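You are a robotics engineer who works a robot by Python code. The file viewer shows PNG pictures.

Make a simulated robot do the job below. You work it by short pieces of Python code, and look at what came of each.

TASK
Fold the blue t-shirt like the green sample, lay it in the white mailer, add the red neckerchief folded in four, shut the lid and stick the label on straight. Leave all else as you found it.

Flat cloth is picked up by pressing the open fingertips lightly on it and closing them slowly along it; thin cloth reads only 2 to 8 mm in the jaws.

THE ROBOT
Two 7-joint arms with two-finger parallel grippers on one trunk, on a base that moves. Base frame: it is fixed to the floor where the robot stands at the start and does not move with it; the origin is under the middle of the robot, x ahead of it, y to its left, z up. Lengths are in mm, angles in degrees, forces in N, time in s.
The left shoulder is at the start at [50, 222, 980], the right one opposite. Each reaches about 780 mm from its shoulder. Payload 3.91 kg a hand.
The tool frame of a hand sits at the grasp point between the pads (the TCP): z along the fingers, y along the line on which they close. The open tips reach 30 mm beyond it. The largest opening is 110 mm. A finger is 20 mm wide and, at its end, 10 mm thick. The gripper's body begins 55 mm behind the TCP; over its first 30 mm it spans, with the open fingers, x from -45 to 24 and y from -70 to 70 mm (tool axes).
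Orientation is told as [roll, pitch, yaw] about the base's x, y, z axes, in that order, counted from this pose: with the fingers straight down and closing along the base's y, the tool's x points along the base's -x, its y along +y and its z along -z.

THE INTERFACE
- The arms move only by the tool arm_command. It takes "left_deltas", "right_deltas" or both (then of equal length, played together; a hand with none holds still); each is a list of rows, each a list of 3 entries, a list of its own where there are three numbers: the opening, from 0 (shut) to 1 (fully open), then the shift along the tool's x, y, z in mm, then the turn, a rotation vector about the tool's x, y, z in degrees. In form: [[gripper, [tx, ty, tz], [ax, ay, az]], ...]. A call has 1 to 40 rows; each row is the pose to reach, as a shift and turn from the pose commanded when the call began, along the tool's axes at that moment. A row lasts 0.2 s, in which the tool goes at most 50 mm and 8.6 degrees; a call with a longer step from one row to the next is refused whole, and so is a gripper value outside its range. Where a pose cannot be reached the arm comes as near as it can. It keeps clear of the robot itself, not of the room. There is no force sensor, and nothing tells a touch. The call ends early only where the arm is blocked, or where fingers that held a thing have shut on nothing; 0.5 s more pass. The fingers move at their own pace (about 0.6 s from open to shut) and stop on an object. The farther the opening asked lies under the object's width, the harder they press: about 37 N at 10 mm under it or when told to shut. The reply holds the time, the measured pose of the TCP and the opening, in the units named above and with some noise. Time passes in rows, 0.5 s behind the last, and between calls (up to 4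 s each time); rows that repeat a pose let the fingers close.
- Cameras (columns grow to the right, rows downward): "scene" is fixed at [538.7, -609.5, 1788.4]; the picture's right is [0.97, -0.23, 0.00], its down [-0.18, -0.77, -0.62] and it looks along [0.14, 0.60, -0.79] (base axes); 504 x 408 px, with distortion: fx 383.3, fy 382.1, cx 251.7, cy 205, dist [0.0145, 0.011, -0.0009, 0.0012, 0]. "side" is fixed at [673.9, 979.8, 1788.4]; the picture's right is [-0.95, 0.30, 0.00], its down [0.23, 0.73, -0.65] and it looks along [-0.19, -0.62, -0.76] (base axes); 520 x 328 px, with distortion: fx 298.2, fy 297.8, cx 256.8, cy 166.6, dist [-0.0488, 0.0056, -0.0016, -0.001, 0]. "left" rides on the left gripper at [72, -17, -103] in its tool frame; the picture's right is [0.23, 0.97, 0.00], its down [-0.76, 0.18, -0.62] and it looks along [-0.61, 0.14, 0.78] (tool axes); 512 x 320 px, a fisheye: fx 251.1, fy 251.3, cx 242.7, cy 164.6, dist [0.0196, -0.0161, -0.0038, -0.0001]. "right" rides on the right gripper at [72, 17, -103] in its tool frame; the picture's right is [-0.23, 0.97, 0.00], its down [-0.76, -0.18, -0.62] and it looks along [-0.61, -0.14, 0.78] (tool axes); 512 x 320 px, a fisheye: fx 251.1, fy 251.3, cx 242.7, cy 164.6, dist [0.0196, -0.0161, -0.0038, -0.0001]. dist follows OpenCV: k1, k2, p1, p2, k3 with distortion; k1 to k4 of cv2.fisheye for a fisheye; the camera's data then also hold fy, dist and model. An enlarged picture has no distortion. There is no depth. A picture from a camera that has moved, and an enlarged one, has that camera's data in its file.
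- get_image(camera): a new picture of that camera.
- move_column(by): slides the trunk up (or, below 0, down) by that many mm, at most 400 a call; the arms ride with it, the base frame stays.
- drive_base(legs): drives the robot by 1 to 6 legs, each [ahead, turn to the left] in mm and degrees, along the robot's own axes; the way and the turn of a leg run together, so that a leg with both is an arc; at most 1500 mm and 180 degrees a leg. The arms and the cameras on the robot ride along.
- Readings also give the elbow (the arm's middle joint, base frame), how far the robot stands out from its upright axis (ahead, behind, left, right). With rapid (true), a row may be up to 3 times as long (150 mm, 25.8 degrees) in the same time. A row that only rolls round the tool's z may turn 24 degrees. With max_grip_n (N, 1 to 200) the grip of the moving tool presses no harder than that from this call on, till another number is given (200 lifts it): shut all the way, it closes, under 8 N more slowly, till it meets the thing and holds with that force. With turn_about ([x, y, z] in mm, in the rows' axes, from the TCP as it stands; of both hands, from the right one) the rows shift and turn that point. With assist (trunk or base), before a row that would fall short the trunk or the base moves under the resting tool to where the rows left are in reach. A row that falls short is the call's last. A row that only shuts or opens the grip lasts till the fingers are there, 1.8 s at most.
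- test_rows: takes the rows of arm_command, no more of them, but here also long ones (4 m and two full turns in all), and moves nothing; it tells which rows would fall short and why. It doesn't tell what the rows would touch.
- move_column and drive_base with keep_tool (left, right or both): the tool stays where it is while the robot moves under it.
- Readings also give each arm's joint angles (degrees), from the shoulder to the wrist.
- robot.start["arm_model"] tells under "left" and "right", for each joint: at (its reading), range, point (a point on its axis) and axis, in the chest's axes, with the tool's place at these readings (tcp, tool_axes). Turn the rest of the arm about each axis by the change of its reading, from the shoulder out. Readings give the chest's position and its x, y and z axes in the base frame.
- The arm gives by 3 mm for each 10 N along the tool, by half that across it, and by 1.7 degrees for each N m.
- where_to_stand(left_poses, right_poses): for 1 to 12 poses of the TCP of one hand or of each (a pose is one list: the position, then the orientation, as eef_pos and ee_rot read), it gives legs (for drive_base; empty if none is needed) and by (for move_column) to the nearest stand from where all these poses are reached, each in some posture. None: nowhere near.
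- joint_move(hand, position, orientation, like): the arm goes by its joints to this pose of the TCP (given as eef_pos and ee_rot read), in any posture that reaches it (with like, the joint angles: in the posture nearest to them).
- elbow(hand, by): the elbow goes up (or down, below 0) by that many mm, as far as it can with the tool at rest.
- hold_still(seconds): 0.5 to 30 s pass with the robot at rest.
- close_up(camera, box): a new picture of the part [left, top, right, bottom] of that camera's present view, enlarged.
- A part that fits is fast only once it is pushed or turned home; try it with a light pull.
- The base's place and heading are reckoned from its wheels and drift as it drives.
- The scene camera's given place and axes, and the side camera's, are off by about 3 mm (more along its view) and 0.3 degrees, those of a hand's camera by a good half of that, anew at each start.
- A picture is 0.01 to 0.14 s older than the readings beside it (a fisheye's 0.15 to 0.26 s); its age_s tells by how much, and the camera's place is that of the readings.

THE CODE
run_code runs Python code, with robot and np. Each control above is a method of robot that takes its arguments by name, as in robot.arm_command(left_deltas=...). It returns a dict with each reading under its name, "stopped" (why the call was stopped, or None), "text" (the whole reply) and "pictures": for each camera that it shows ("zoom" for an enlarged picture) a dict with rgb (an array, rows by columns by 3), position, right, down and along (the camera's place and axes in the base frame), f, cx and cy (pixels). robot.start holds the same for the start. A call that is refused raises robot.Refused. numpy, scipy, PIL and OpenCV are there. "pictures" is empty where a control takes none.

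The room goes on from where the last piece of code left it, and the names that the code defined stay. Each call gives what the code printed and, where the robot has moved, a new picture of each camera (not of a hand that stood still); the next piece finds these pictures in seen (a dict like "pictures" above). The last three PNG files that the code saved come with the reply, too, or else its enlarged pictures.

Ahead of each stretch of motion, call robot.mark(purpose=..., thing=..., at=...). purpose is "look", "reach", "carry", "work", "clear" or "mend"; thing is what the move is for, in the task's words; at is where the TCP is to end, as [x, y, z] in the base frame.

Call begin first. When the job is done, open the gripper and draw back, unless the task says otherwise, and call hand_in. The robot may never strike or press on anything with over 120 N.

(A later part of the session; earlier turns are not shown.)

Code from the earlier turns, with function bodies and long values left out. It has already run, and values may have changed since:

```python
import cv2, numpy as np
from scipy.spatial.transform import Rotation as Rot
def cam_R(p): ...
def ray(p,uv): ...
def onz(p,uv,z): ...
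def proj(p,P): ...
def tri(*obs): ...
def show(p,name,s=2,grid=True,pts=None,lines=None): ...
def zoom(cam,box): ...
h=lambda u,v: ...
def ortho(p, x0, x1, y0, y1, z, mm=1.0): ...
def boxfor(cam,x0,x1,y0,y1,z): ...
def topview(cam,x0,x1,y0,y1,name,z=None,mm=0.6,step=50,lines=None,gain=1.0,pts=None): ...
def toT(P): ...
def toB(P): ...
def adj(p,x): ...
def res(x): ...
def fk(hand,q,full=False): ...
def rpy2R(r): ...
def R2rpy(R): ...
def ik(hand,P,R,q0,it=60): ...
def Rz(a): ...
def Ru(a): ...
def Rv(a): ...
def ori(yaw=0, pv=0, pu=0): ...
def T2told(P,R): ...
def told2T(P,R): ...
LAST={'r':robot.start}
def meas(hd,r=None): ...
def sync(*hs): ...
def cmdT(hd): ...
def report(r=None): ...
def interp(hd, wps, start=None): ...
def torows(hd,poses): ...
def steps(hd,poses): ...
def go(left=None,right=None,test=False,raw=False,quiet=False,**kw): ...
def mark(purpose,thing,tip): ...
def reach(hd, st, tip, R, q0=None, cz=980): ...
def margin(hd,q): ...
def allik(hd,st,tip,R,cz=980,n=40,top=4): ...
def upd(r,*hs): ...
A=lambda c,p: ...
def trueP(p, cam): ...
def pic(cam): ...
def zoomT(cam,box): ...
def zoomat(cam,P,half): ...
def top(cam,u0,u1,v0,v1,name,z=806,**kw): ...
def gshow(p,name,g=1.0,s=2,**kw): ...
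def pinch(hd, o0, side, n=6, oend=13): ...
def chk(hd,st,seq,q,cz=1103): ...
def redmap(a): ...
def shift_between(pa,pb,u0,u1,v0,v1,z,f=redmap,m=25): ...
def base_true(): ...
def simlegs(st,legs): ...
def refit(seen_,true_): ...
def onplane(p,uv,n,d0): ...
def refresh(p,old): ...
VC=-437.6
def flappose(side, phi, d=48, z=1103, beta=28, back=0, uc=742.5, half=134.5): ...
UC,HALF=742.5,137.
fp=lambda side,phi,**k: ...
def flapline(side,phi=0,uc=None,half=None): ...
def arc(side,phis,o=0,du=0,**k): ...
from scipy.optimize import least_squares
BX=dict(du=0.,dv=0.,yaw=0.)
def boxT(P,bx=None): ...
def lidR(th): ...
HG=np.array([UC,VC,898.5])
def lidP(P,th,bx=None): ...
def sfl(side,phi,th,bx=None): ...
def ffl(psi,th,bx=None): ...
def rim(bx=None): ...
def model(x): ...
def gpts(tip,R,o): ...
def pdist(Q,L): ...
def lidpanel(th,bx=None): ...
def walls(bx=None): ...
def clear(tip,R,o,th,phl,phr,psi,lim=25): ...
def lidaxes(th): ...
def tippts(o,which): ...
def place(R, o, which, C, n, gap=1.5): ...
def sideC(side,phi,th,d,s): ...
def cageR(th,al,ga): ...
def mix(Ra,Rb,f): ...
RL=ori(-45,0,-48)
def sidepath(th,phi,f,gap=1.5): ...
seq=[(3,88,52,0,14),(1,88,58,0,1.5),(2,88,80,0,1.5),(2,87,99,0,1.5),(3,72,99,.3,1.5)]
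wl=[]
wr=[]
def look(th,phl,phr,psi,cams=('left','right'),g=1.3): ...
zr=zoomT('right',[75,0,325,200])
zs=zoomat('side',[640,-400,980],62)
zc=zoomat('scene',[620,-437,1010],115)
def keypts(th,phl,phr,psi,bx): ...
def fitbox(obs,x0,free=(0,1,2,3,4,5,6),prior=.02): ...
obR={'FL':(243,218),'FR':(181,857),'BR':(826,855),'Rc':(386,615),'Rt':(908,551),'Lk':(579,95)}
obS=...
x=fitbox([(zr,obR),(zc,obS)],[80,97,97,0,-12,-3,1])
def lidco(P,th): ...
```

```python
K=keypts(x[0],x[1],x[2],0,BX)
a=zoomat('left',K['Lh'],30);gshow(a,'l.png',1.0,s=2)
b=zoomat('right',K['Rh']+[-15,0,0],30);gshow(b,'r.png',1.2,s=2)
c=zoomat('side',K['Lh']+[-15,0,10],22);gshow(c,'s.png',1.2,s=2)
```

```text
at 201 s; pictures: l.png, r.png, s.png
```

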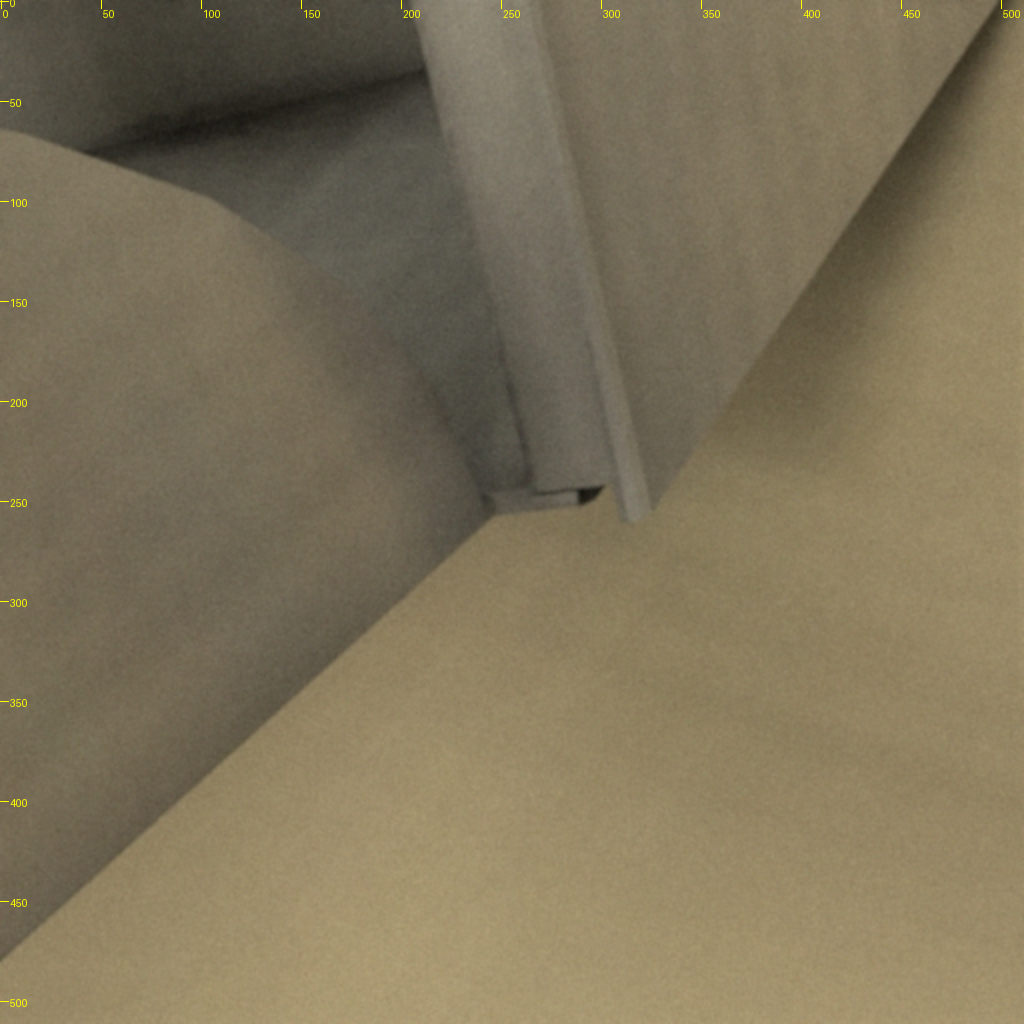

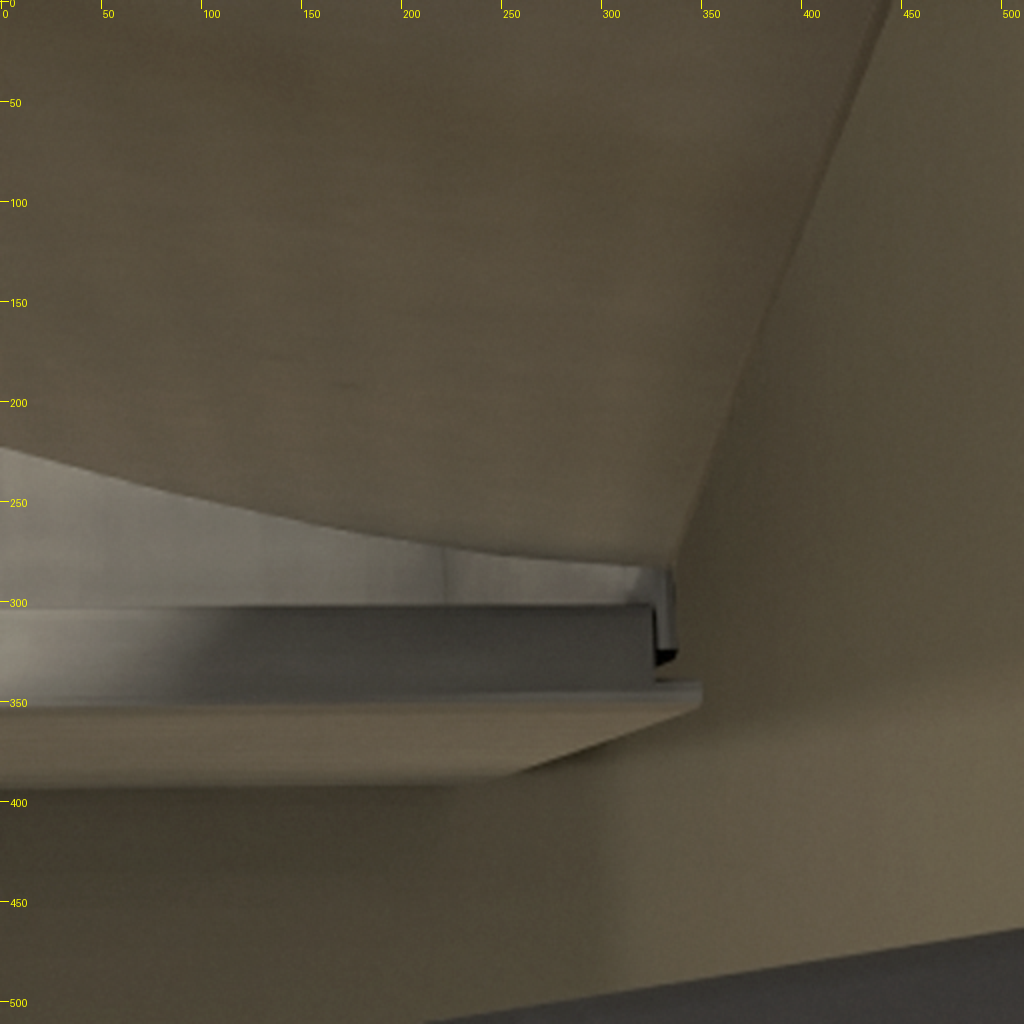

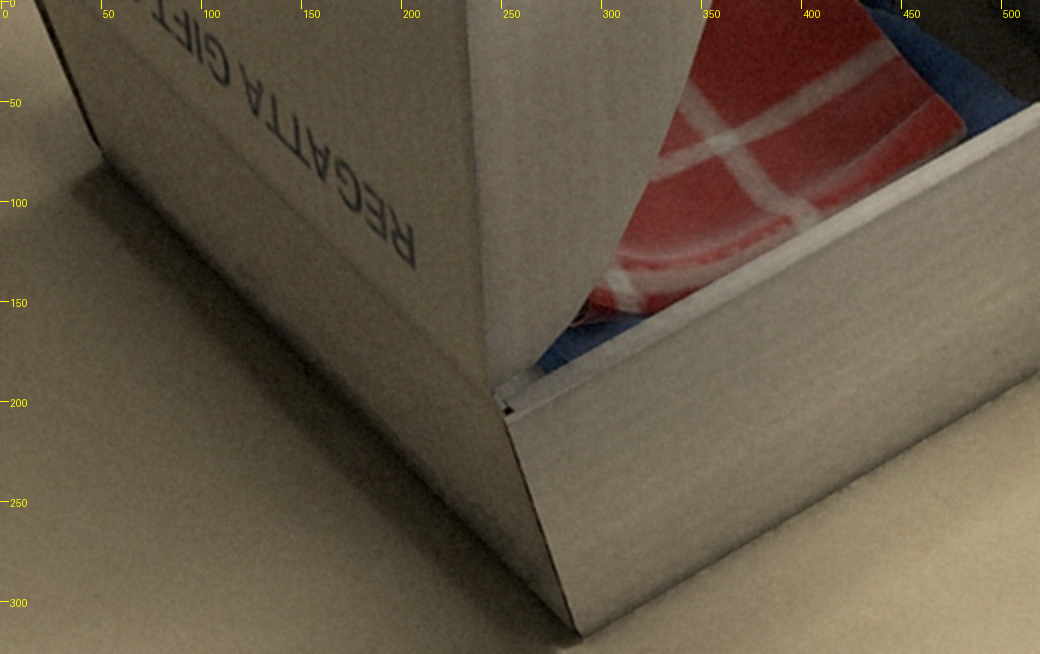

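```python
BX.update(du=-11.,dv=-4.8,yaw=2.8)
def cage(th,al,ga,sc,phi,o=70,pen=0.):
    R=cageR(th,al,ga);s,d,v=lidaxes(th);O=lidP([HG],th)[0]
    Qp=tippts(o,'+')@R.T;qp=Qp[np.argmax(Qp@d)]
    C,n=sideC(-1,phi,th,55,190);Qm=tippts(o,'-')@R.T;qm=Qm[np.argmin(Qm@n)]
    t=np.linalg.solve(np.array([s,d,n]),[sc+(O-qp)@s,-1.0+pen+(O-qp)@d,1.0+(C-qm)@n])
    return t,R
def lside(th,phi,d,s):
    C,n=sideC(1,phi,th,d,s);return place(RL,0,'both',C,n,1.0),RL
wl=[];wr=[]
for n,th,al,ga,sc,dl,sl in[(2,72,17,40,199,63,188),(3,62,25,35,190,61,180)]:
    t,R=cage(th,al,ga,sc,98);wr.append((n,t,R,70));print(t,clear(t,R,70,th,98,98,0,15),lidco(t+tippts(70,'+')@R.T,th)[2],lidco(t+tippts(70,'-')@R.T,th)[2])
    t,R=lside(th,98,dl,sl);wl.append((n,t,R,0));print(t,clear(t,R,0,th,98,98,0,15))
print(steps('right',interp('right',wr)),steps('left',interp('left',wl)))
mark('work','lid of the mailer',wr[-1][1])
go(left=wl,right=wr)
look(62,97,97,0)
```

```text
[ 649.3 -564.8 1071. ] {'f+:lid': 1.0, 'f+:R': 9.4, 'f-:R': 1.0} [ 199.    -1.  -108.3] [ 199.    65.9 -128.7]
[ 605.9 -303.1 1057.6] {'f+:L': 4.6, 'f-:L': 1.0}
[ 627.  -560.9 1045.7] {'f+:lid': 1.0, 'f-:R': 1.0} [190.   -1.  -99.7] [ 190.    62.4 -129.2]
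[ 585.5 -303.6 1028.4] {'f+:L': 4.8, 'f-:L': 1.0}
(np.float64(12.2), np.float64(5.0)) (np.float64(12.7), np.float64(0.0))
left T [ 584.7 -281.2 1049.9] tip [ 584.8 -303.5 1029.9] err [-0.8  0.1  1.5] 0.3 w 0.6 q [ 69.  46. -79. 121.  90. -47.  25.] elb [ 522.  139. 1163.]
right T [ 629.9 -583.3 1067.9] tip [ 627.8 -561.1 1047.8] err [ 0.8 -0.1  2.1] 0.1 w 70.1 q [ 89.  73. -97.  91. 138. -76.  56.] elb [ 409. -782. 1235.]
t 202.9 stopped None base [ 258.9 -277.1] -0.7 chest z 1239.1
at 203 s; pictures: scene, right, left, side, s.png, l.png, r.png
```

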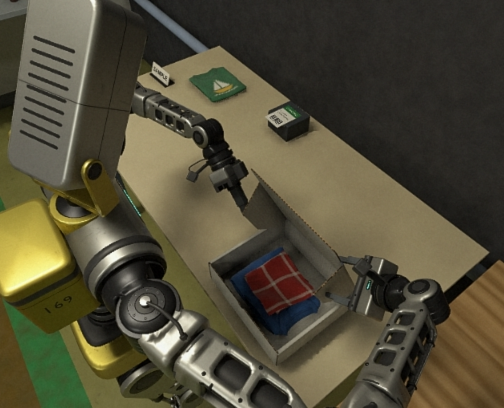

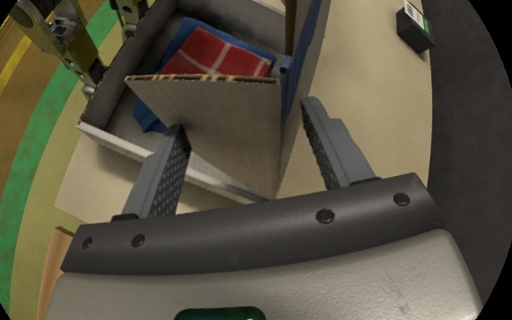

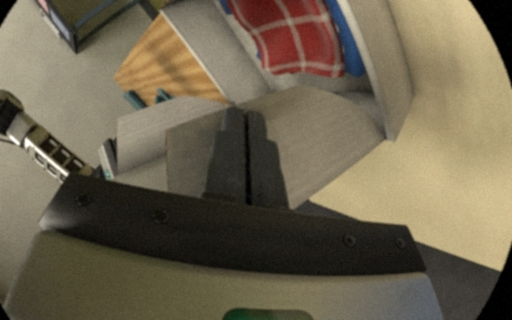

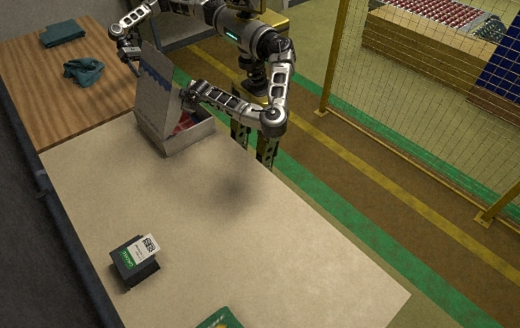

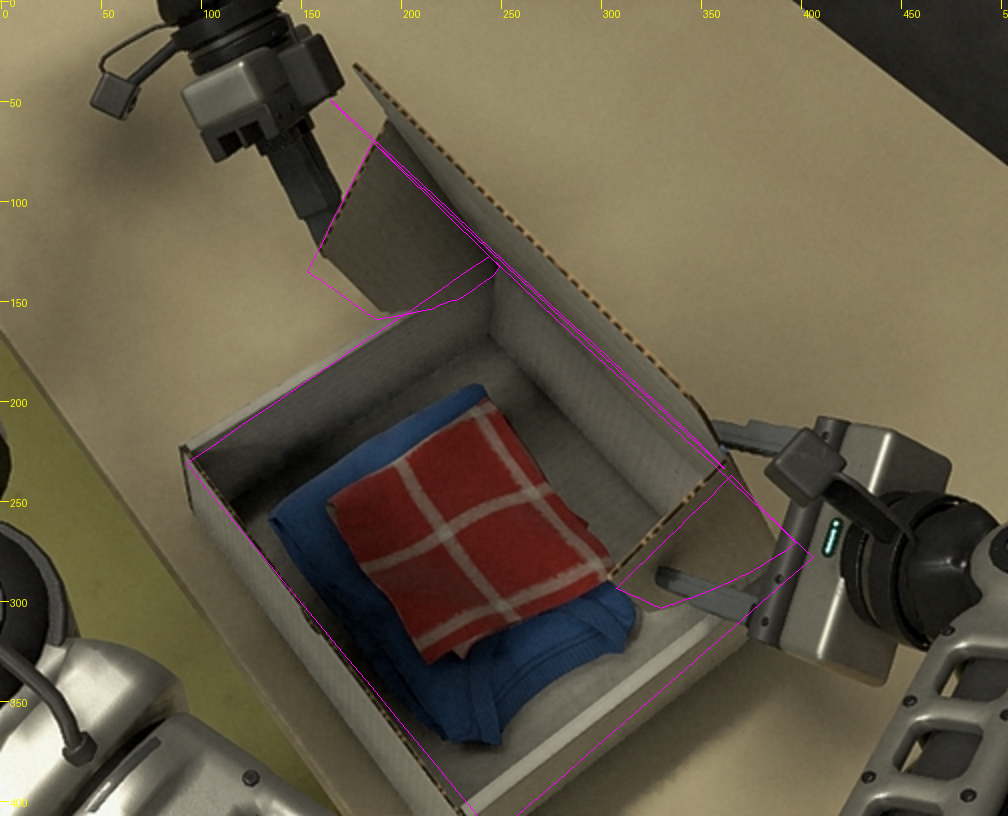

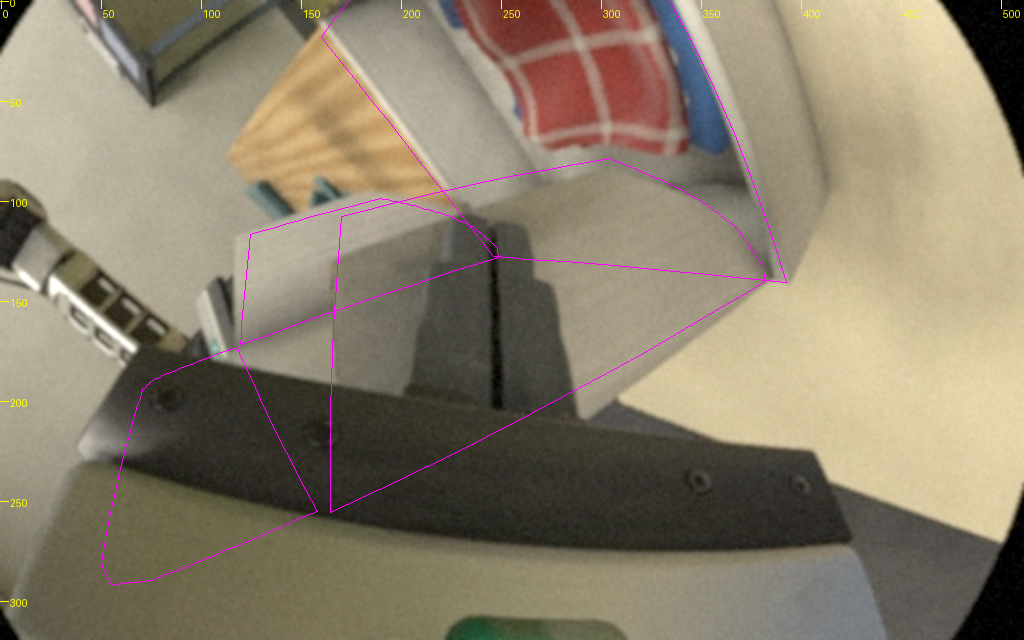

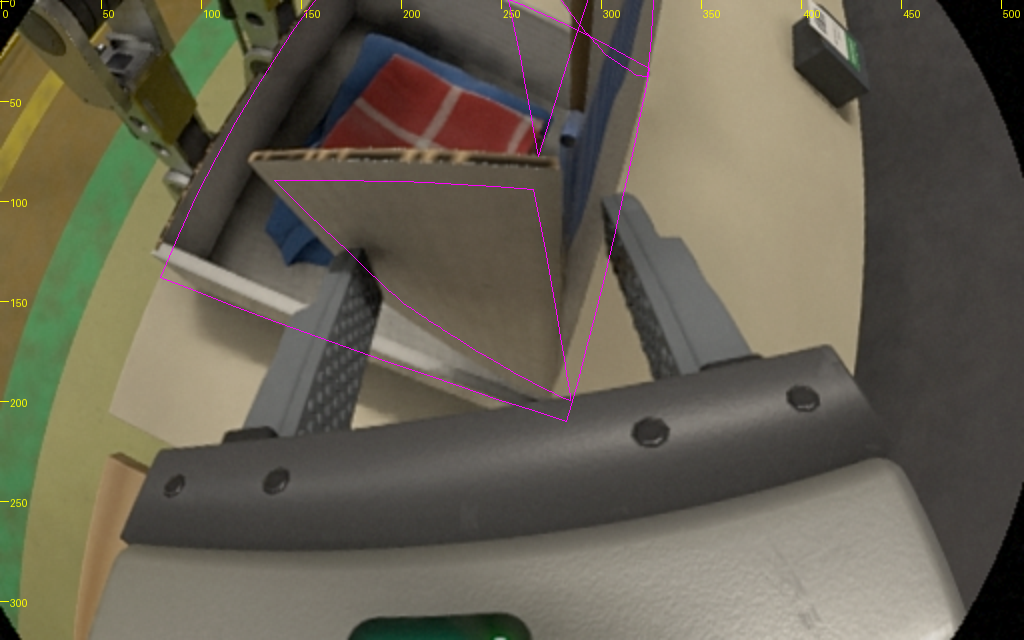

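```python
zr=zoomT('right',[65,0,335,210]);gshow(zr,'r.png',1.4,s=2)
zl=zoomT('left',[105,0,425,230]);gshow(zl,'l.png',1.0,s=2)
zc=zoomat('scene',[610,-437,980],110);gshow(zc,'s.png',1.2,s=2)
```

```text
at 203 s; pictures: r.png, l.png, s.png
```

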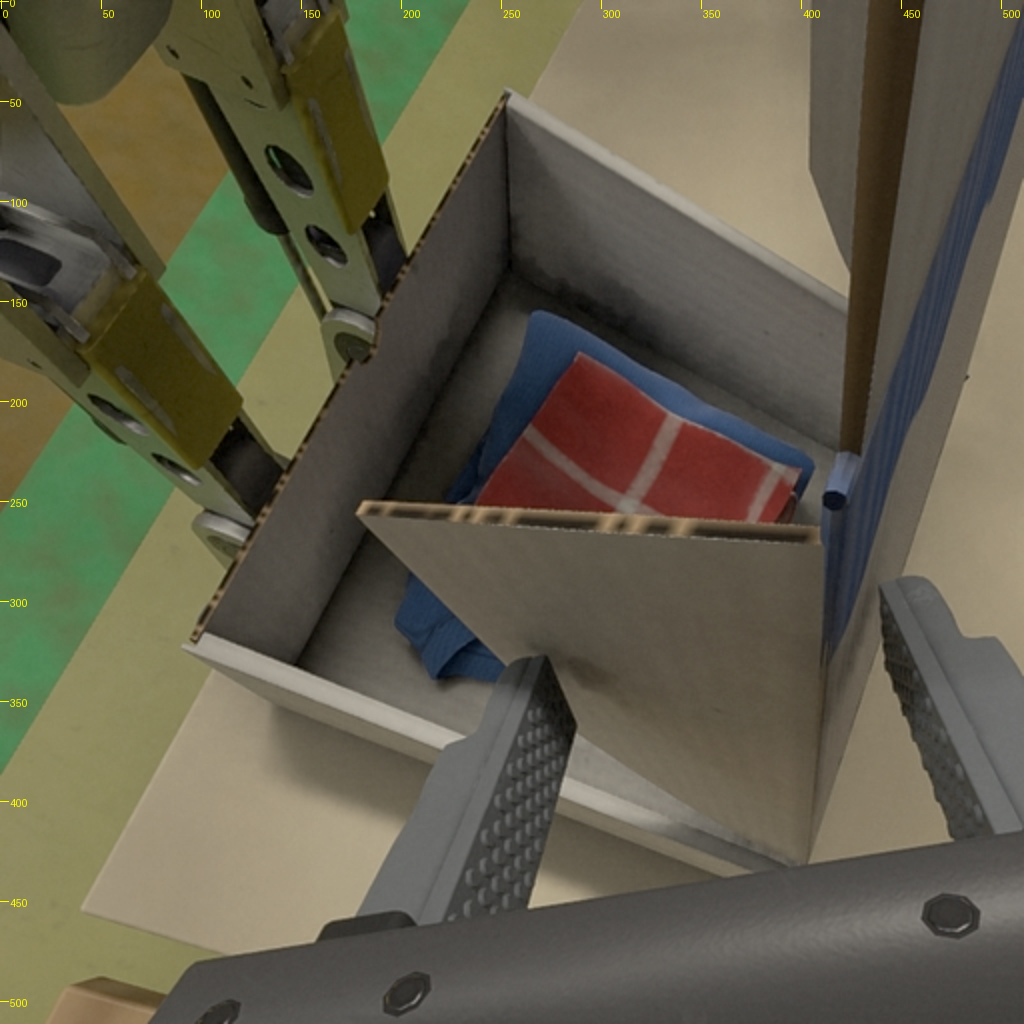

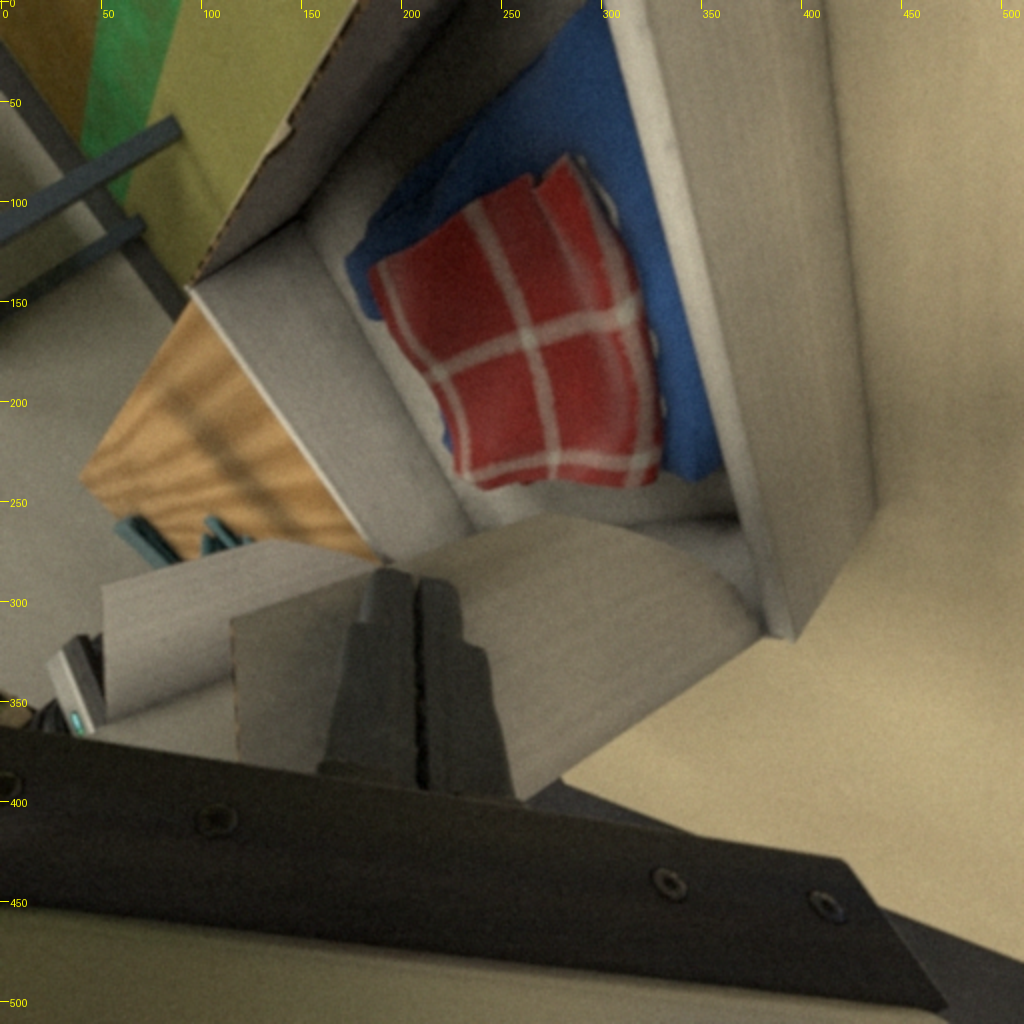

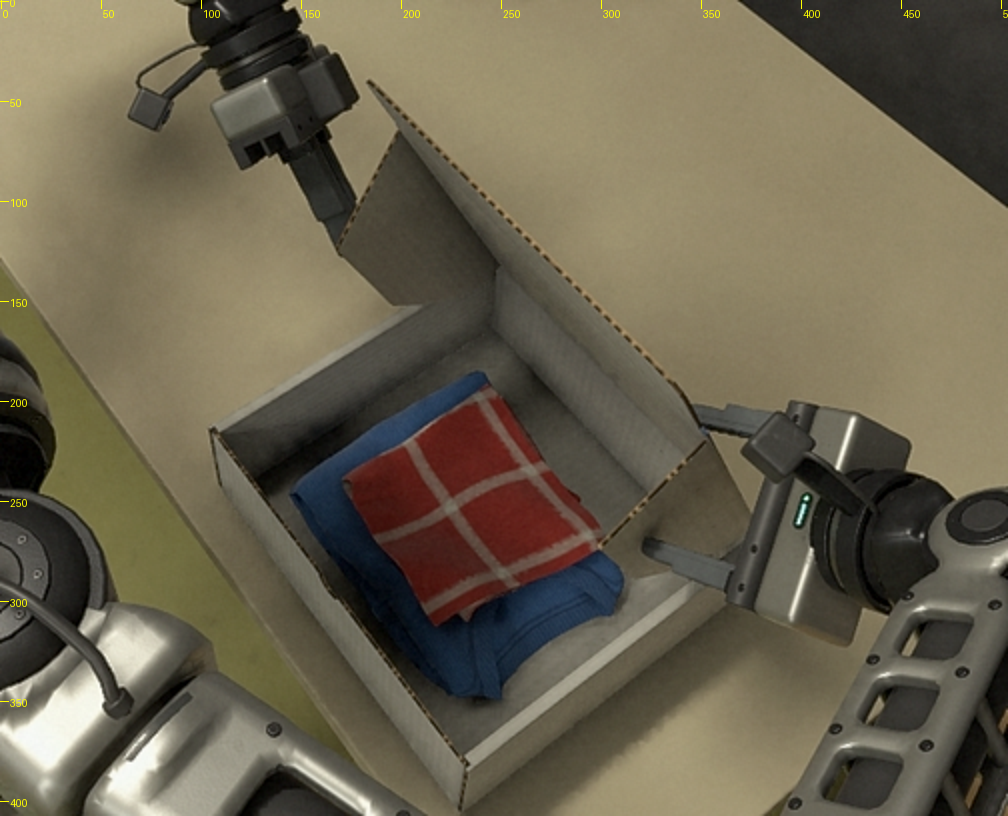

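```python
def boxA(bx): return Rz(bx['yaw'])@Rot.from_euler('y',-bx.get('pitch',0),degrees=True).as_matrix()@Rot.from_euler('x',bx.get('roll',0),degrees=True).as_matrix()
def boxT(P,bx=None):
    bx=bx or BX;c=np.array([612.,VC,0]);P=np.array(P,float);f=np.array([480.,VC,801.])
    Ap=Rot.from_euler('y',-bx.get('pitch',0),degrees=True).as_matrix()
    P=(P-f)@Ap.T+f
    return (P-c)@Rz(bx['yaw']).T+c+[bx['du'],bx['dv'],0]
def lidaxes(th):
    A=boxA(BX)@lidR(th);return A@[0,0,1.],A@[-1.,0,0],A@[0,1.,0]
def sideC(side,phi,th,d,s):
    e=Rz(side*phi)@np.array([0,side,0.]);n=Rz(side*phi)@np.array([1.,0,0])
    C=lidP([HG+[0,side*HALF,s]+e*d],th)[0];return C,boxA(BX)@lidR(th)@n
_kp=keypts
def keypts2(th,phl,phr,psi,bx):
    K=_kp(th,phl,phr,psi,bx)
    for k,p in{'bl':[743.8,-288,801],'br':[744.6,-587.5,801],'fr':[479,-588,801],'fl':[480,-289,801]}.items(): K[k]=boxT([p],bx)[0]
    return K
def fitbox(obs,x0,free=range(8),prior=.02):
    x0=np.array(x0,float);free=list(free)
    def full(y): x=x0.copy();x[free]=y;return x
    def res(y):
        x=full(y);K=keypts2(x[0],x[1],x[2],x[3],dict(du=x[4],dv=x[5],yaw=x[6],pitch=x[7]));r=[]
        for p,ob in obs:
            for k,uv in ob.items():
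                dist=np.linalg.norm(K[k]-np.array(p['position']));r.append((proj(p,K[k])[0]-h(*uv))*dist/p['f'])
        return np.r_[np.concatenate(r),prior*(y-x0[free])]
    f=least_squares(res,x0[free]);x=full(f.x);print('th,phl,phr,psi,du,dv,yaw,pitch',x.round(1),'res mm',f.fun[:-len(free)].round(1));return x
obR={'FL':(507,89),'FR':(182,648),'Rc':(360,510),'Rt':(818,534),'Lk':(810,168),'Rh':(803,864)}
obL={'BL':(795,641),'bl':(876,512),'Lc':(232,620),'Lk':(558,513),'Rc':(103,587),'Rk':(278,538),'FR':(186,286),'Lh':(762,634)}
obS={'FL':(210,430),'FR':(465,770),'fr':(461,811),'fl':(218,484),'Lc':(337,251),'Lk':(393,304),'Rc':(600,545),'Lt':(399,133),'Rt':(705,443)}
x0=[66,97,97,0,-15,0,0,0]
for ob in([(zr,obR)],[(zl,obL)],[(zc,obS)],[(zr,obR),(zl,obL)]): x=fitbox(ob,x0)
def setbx(x): BX.update(du=x[4],dv=x[5],yaw=x[6],pitch=x[7])
setbx(x)
def fingers(x):
    for hd in('left','right'):
        o=LAST['r'][hd+'_gripper_width'];P,R=meas(hd);t=P+30*R[:,2];print(hd,clear(t,R,o,*x[:4]))
        for w in(['both'] if o<5 else['-','+']): print(lidco(t+tippts(o,w)@R.T,x[0]).tolist())
fingers(x)
```

```text
th,phl,phr,psi,du,dv,yaw,pitch [ 65.1  97.9  93.4   0.  -16.3  -1.4  -0.1   0.2] res mm [-0.7 -0.8 -2.  -0.2  1.   0.6 -1.3  0.1  1.8  0.4  2.1 -0.3]
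th,phl,phr,psi,du,dv,yaw,pitch [ 65.6 100.2  96.5  -0.  -16.9   3.7   0.2   0.5] res mm [-1.4  1.5  2.5 -2.9  1.4 -0.8 -0.8 -0.6  1.6 -0.  -1.   1.7 -2.7 -0.2 -1.7  4.2]
th,phl,phr,psi,du,dv,yaw,pitch [ 63.9 100.7  93.8   0.  -13.8   4.3   0.1  -0.9] res mm [-0.2 -4.6  2.5 -0.3 -1.   3.4  1.1  2.5 -0.9 -0.   0.5  0.6 -1.5  1.2 -0.8 -1.9  0.2 -1.9]
th,phl,phr,psi,du,dv,yaw,pitch [ 65.2 100.1  92.   -0.  -16.6   1.2   0.2   0.1] res mm [-0.6 -3.6 -0.  -2.2  2.2  0.5  0.6 -1.8  1.6  0.5  3.4 -3.2 -3.7  0.5 -0.7 -3.8  3.2 -1.4 -1.1 -0.6  2.9 -1.4 -2.6  1.1 -2.6  2.3 -3.6  3.3]
left {'f+:L': 2.6, 'f-:L': 1.5}
[[187.8, 68.2, 123.3], [171.8, 59.5, 133.0], [184.1, 85.4, 132.8], [168.1, 76.7, 142.4]]
right {'f+:lid': 1.4, 'f+:R': 15.6, 'f-:R': 1.0}
[[166.3, 54.6, -145.8], [165.7, 63.4, -150.4], [182.5, 60.7, -135.9], [182.0, 69.6, -140.5]]
[[170.4, -7.6, -113.6], [171.0, -16.4, -109.0], [186.7, -1.4, -103.8], [187.2, -10.3, -99.2]]
at 203 s; pictures: none, as the robot has not moved
```

```python
wl=[];wr=[]
for n,th,al,ga,sc,dl,sl in[(2,57,28,31,178,64,168),(3,42,31,26,166,55,160)]:
    BX.update(du=-17.,dv=-1.4,yaw=-0.1,pitch=0)
    t,R=cage(th,al,ga,sc,99);wr.append((n,t,R,70));print(t,clear(t,R,70,th,99,99,0,20),lidco(t+tippts(70,'+')@R.T,th)[2],lidco(t+tippts(70,'-')@R.T,th)[2])
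    BX.update(dv=3.7)
    t,R=lside(th,98,dl,sl);wl.append((n,t,R,0));print(t,clear(t,R,0,th,98,98,0,20))
BX.update(dv=1.2)
print(steps('right',interp('right',wr)),steps('left',interp('left',wl)))
mark('work','lid of the mailer',wr[-1][1])
go(left=wl,right=wr)
look(43,97,97,0,g=1.1)
```

```text
[ 610.  -555.5 1025.6] {'f+:lid': 1.0, 'f-:R': 1.0} [178.   -1.  -95.5] [ 178.    60.8 -128.4]
[ 579.8 -294.7 1004. ] {'f+:L': 5.3, 'f-:L': 1.0}
[ 590.7 -553.4  983.7] {'f+:lid': 1.0, 'f-:R': 1.0} [166.   -1.  -92.6] [ 166.    59.  -128.7]
[ 569.3 -293.2  963.9] {'f+:L': 5.6, 'f-:L': 1.0}
(np.float64(17.0), np.float64(4.5)) (np.float64(14.3), np.float64(0.0))
left T [ 569.3 -270.4  984.2] tip [ 569.3 -292.8  964.2] err [-0.1  0.5  0.2] 0.3 w 0.6 q [ 60.  48. -83. 121.  84. -41.  20.] elb [ 502.  148. 1135.]
right T [ 590.3 -577.4 1005.1] tip [ 590.6 -554.2  986.1] err [ 0.1 -0.9  2.3] 0.4 w 70.2 q [ 78.  80. -98. 100. 139. -62.  32.] elb [ 370. -793. 1222.]
t 204.3 stopped None base [ 258.9 -277.1] -0.7 chest z 1239.1
at 204 s; pictures: scene, right, left, side, s.png, l.png, r.png
```

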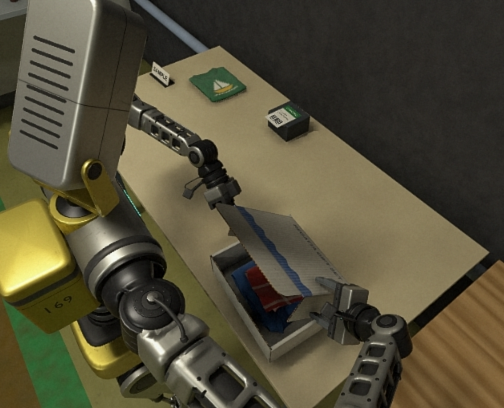

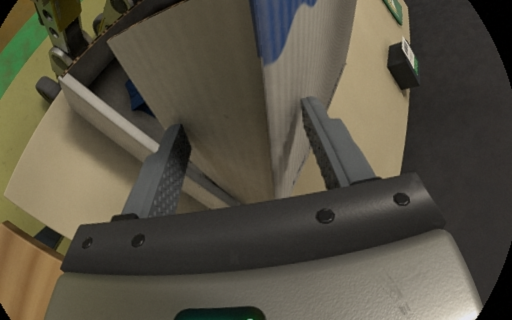

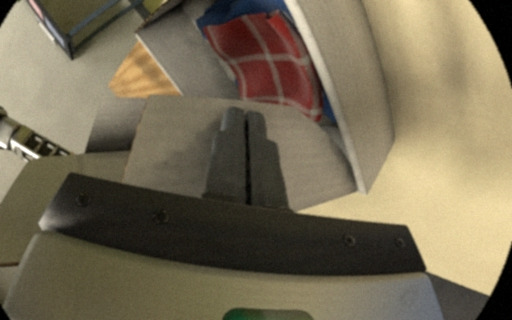

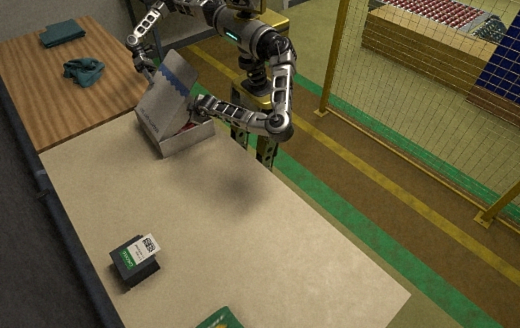

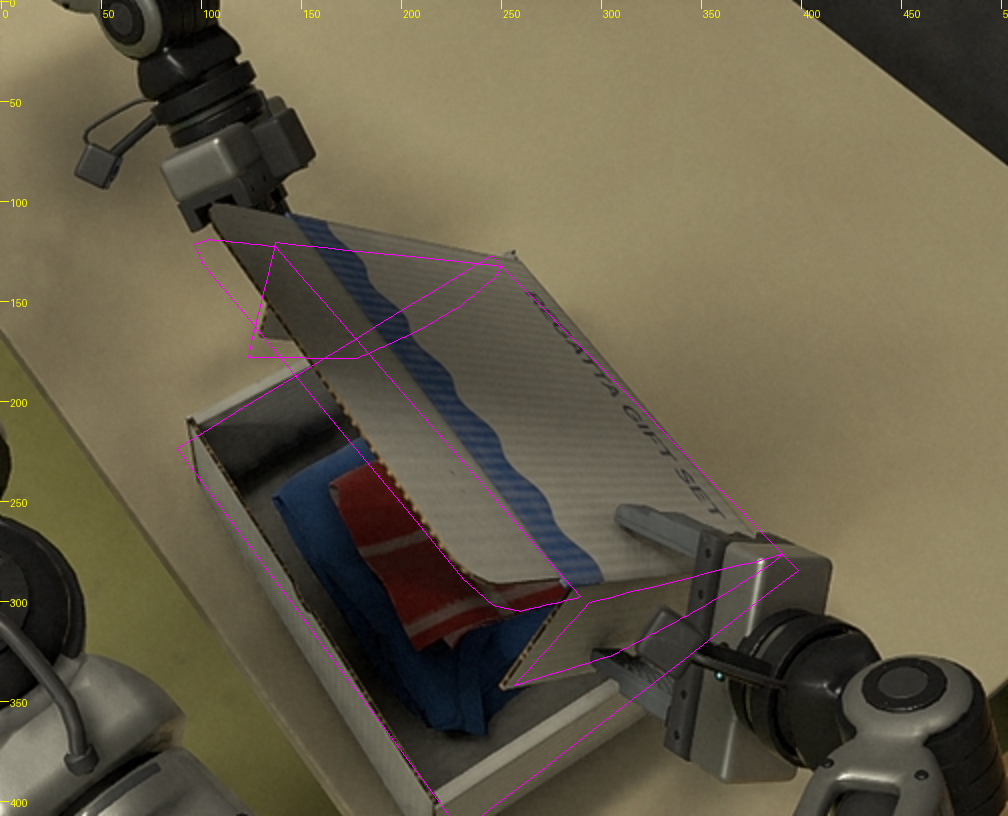

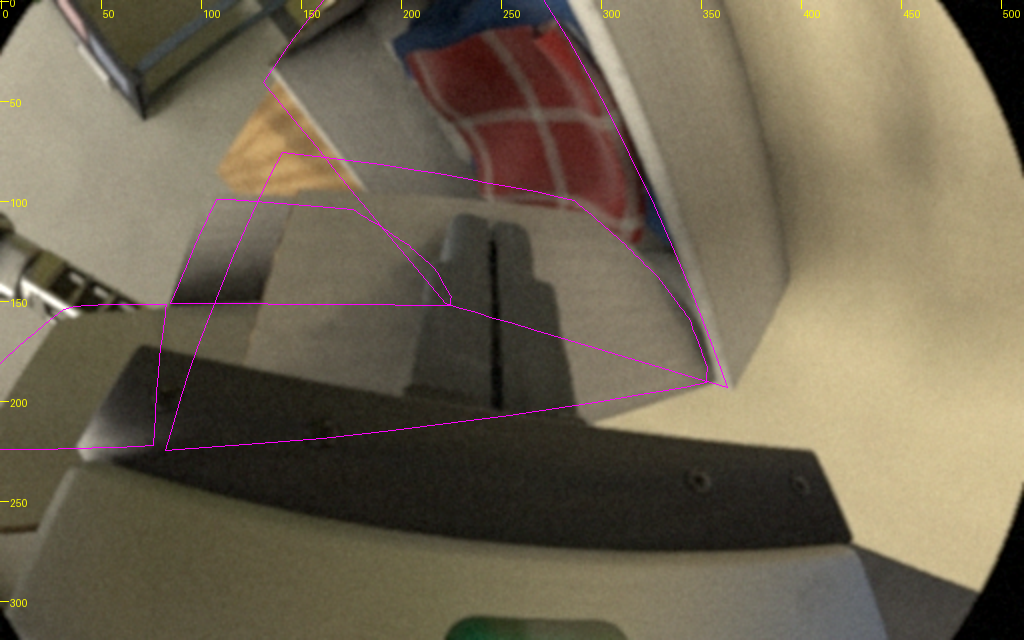

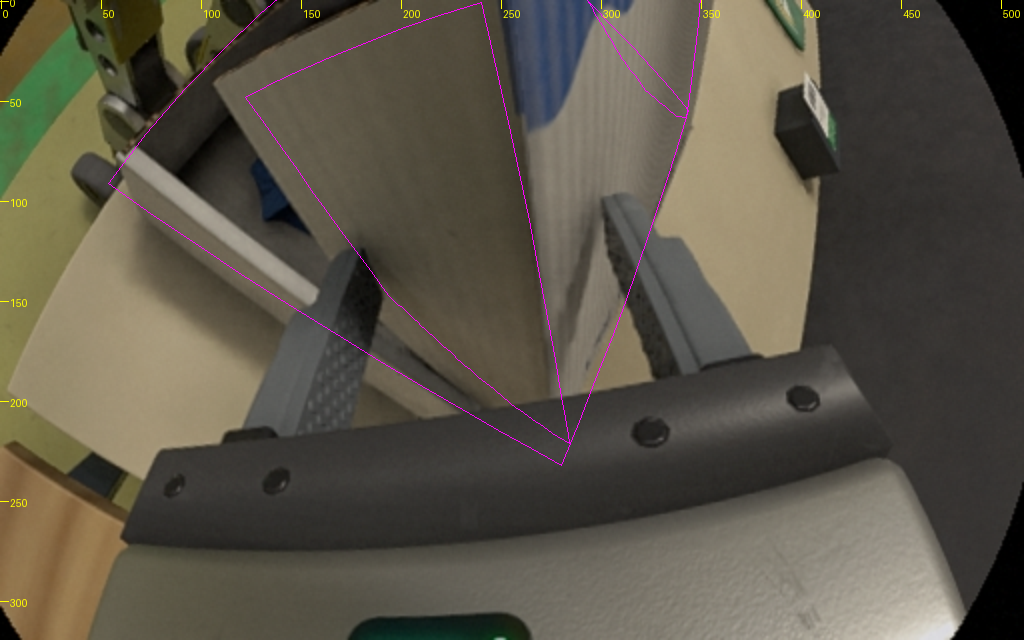

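```python
zr=zoomT('right',[45,0,360,220]);gshow(zr,'r.png',1.4,s=2)
zl=zoomT('left',[100,0,410,230]);gshow(zl,'l.png',1.0,s=2)
zc=zoomat('scene',[600,-430,930],105);gshow(zc,'s.png',1.2,s=2)
```

```text
at 204 s; pictures: r.png, l.png, s.png
```

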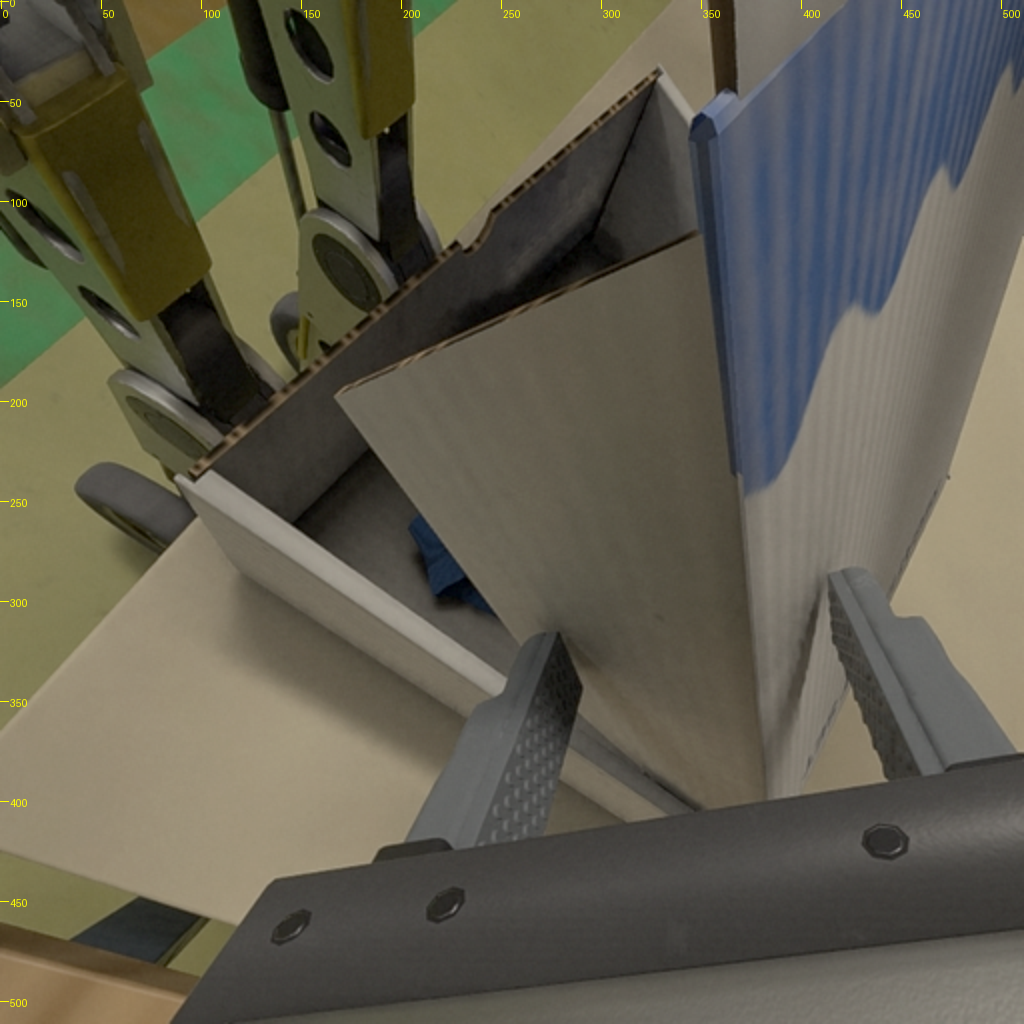

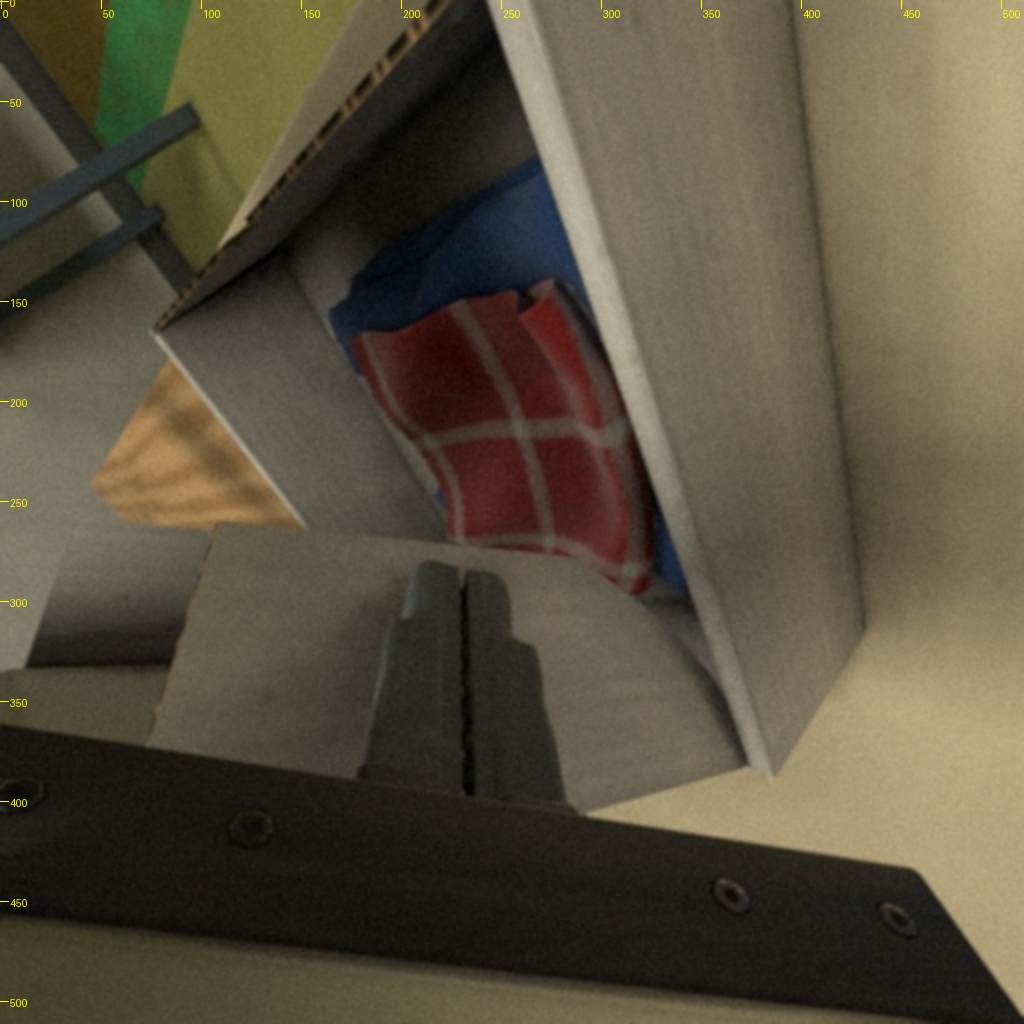

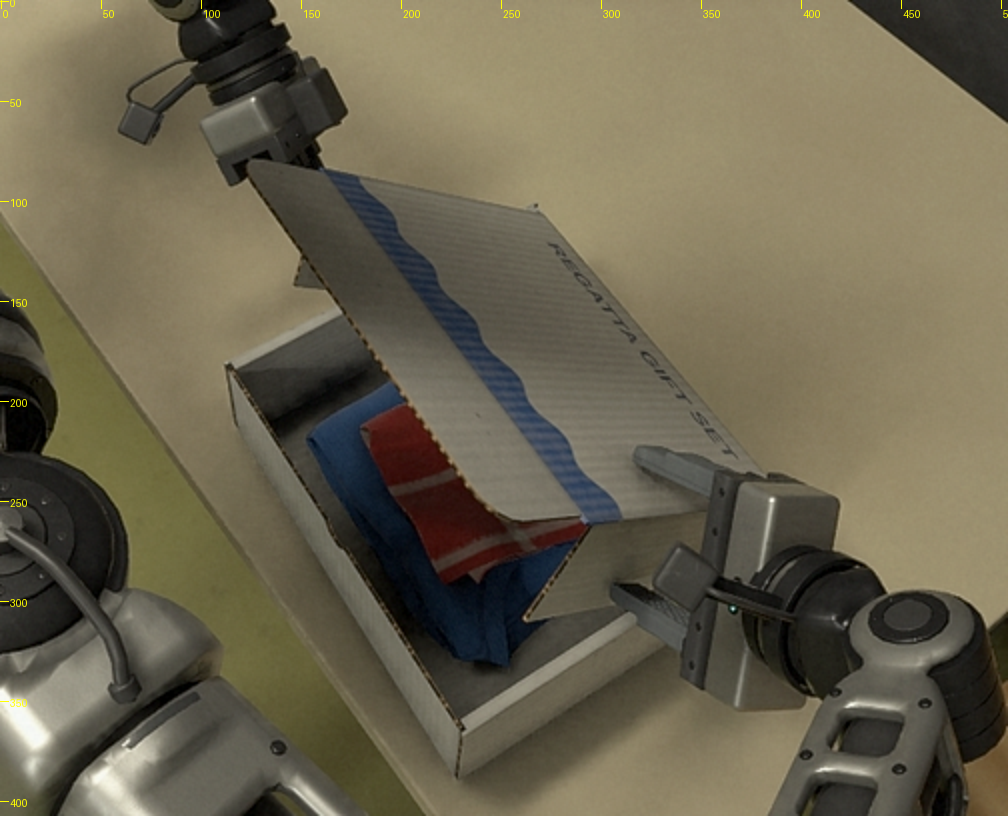

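```python
obR={'FL':(657,66),'FR':(174,479),'fr':(243,573),'Rc':(337,396),'Rt':(698,232),'BL':(949,477)}
obL={'BL':(774,778),'bl':(866,627),'Lc':(217,522),'Lk':(568,556),'Rc':(74,531),'FR':(151,329)}
obS={'FL':(226,365),'FR':(461,734),'fr':(457,779),'fl':(235,424),'Lc':(295,285),'Rc':(525,619),'Le':(323,169),'Re':(585,523),'BL':(537,204)}
x0=[46,97,92,0,-15,5,-3,0]
for ob in([(zr,obR)],[(zl,obL)],[(zc,obS)],[(zr,obR),(zl,obL)]): x=fitbox(ob,x0,free=[0,1,2,4,5,6])
setbx(x);fingers(x)
```

```text
th,phl,phr,psi,du,dv,yaw,pitch [ 43.4  97.   90.    0.  -12.9   2.7  -4.    0. ] res mm [ 4.7 -3.3 -2.  -0.6 -5.9 -1.5  4.3  4.8 -0.7  2.5  3.4 -1.3]
th,phl,phr,psi,du,dv,yaw,pitch [ 44.4 103.3  65.4   0.  -17.    9.9  -3.3   0. ] res mm [-1.4  3.2  2.3  0.8 -1.4 -1.4  0.8  2.9  0.8  0.1 -8.7  3.8]
th,phl,phr,psi,du,dv,yaw,pitch [43.1 99.9 89.6  0.  -9.9  8.5 -4.5  0. ] res mm [-0.4 -3.4  0.2  1.3 -0.8  3.2  1.4  1.8  1.1 -1.1  0.7 -0.5 -1.9  0.   0.1  0.7 -0.5 -3.5]
th,phl,phr,psi,du,dv,yaw,pitch [ 44.5 101.2  87.4   0.  -14.2   5.   -3.6   0. ] res mm [ 2.8 -8.4 -1.2 -2.3 -5.1 -3.   3.8  5.1  5.3  1.   3.  -6.1 -6.8  3.6 -4.7  3.3  1.1  1.4  1.   5.3  6.  -6.6 -7.4  8. ]
left {'f+:L': 8.7, 'f-:L': 3.5, 'body:lid': 11.0, 'body:L': 13.4, 'body:F': 12.8}
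[[173.0, 62.7, 128.2], [155.5, 60.6, 138.8], [176.0, 80.6, 136.7], [158.5, 78.5, 147.3]]
right {'f+:lid': 0.7, 'f+:R': 18.4, 'f-:R': 1.5}
[[143.0, 55.1, -144.3], [142.4, 63.4, -149.8], [161.1, 60.6, -137.9], [160.5, 68.9, -143.4]]
[[147.1, -3.5, -105.8], [147.7, -11.8, -100.3], [165.3, 2.0, -99.4], [165.9, -6.3, -93.9]]
at 204 s; pictures: none, as the robot has not moved
```

```python
for ob in([(zr,obR)],[(zl,obL)],[(zc,obS)],[(zr,obR),(zl,obL),(zc,obS)]): x=fitbox(ob,x0,free=[0,1,2,4,5,6,7])
K=keypts2(*x[:4],dict(du=x[4],dv=x[5],yaw=x[6],pitch=x[7]))
for k in sorted(set(obR)|set(obL)|set(obS)):
    L=[(p,h(*ob[k])) for p,ob in((zr,obR),(zl,obL),(zc,obS)) if k in ob]
    if len(L)>1: print(k,tri(*L),K[k].round(1))
setbx(x)
zs=zoomat('side',[620,-400,930],55);gshow(zs,'l.png',1.2,s=2,lines=[rim(),sfl(1,x[1],x[0]),ffl(0,x[0])]);gshow(zs,'s.png',1.2,s=2)
```

```text
th,phl,phr,psi,du,dv,yaw,pitch [ 43.7  97.   90.1   0.  -12.1   2.1  -4.    0.4] res mm [ 4.4 -2.8 -2.5  0.  -5.3 -0.2  3.6  4.  -0.4  0.7  5.5 -1.8]
th,phl,phr,psi,du,dv,yaw,pitch [ 44.2 104.6  63.6   0.  -17.3   9.7  -3.6  -0.4] res mm [-1.   1.9  2.2 -0.6  0.2 -0.7  0.5  3.1  1.7  0.3 -8.9  3.2]
th,phl,phr,psi,du,dv,yaw,pitch [ 42.5  99.1  89.7   0.  -10.4   9.2  -4.5  -0.7] res mm [-0.2 -4.   0.6  0.3 -1.5  2.9  0.5  1.8  1.  -1.   1.  -0.7 -1.2  1.   0.5  0.9 -0.8 -2.2]
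th,phl,phr,psi,du,dv,yaw,pitch [ 44.2 101.8  88.3   0.  -13.6   6.5  -4.   -0.2] res mm [ 7.  -6.9  1.2 -5.1 -3.4 -6.   6.3  2.7  5.2  0.1  3.7 -4.4 -5.3  4.5 -3.3  4.2  3.7  2.1  2.8  6.2  7.2 -7.9 -7.   6.8 -2.8  1.2  0.4  5.6 -0.8  7.8 -1.3
  6.7  2.   1.4  3.9  2.2 -1.2  0.1  3.5  0.7 -3.6 -0.3]
BL (array([ 744.6, -290.4,  889.5]), [1.1, 1.7, 1.8]) [ 740.7 -291.2  895.8]
FL (array([ 478.3, -274.2,  893.1]), [3.2, 3.2]) [ 477.5 -273.6  896.5]
FR (array([ 456.2, -569.9,  890.5]), [4.3, 1.9, 4.7]) [ 455.4 -571.7  896.5]
Lc (array([ 522.7, -304.2,  993.9]), [1.1, 1.1]) [ 525.2 -305.5  992. ]
Rc (array([ 504.1, -565.6,  998.1]), [3.3, 3.0, 3.9]) [ 505.7 -564.4  990.8]
fr (array([ 459.4, -571.2,  804.5]), [3.7, 3.7]) [ 455.2 -571.7  801. ]
at 204 s; pictures: l.png, s.png
```

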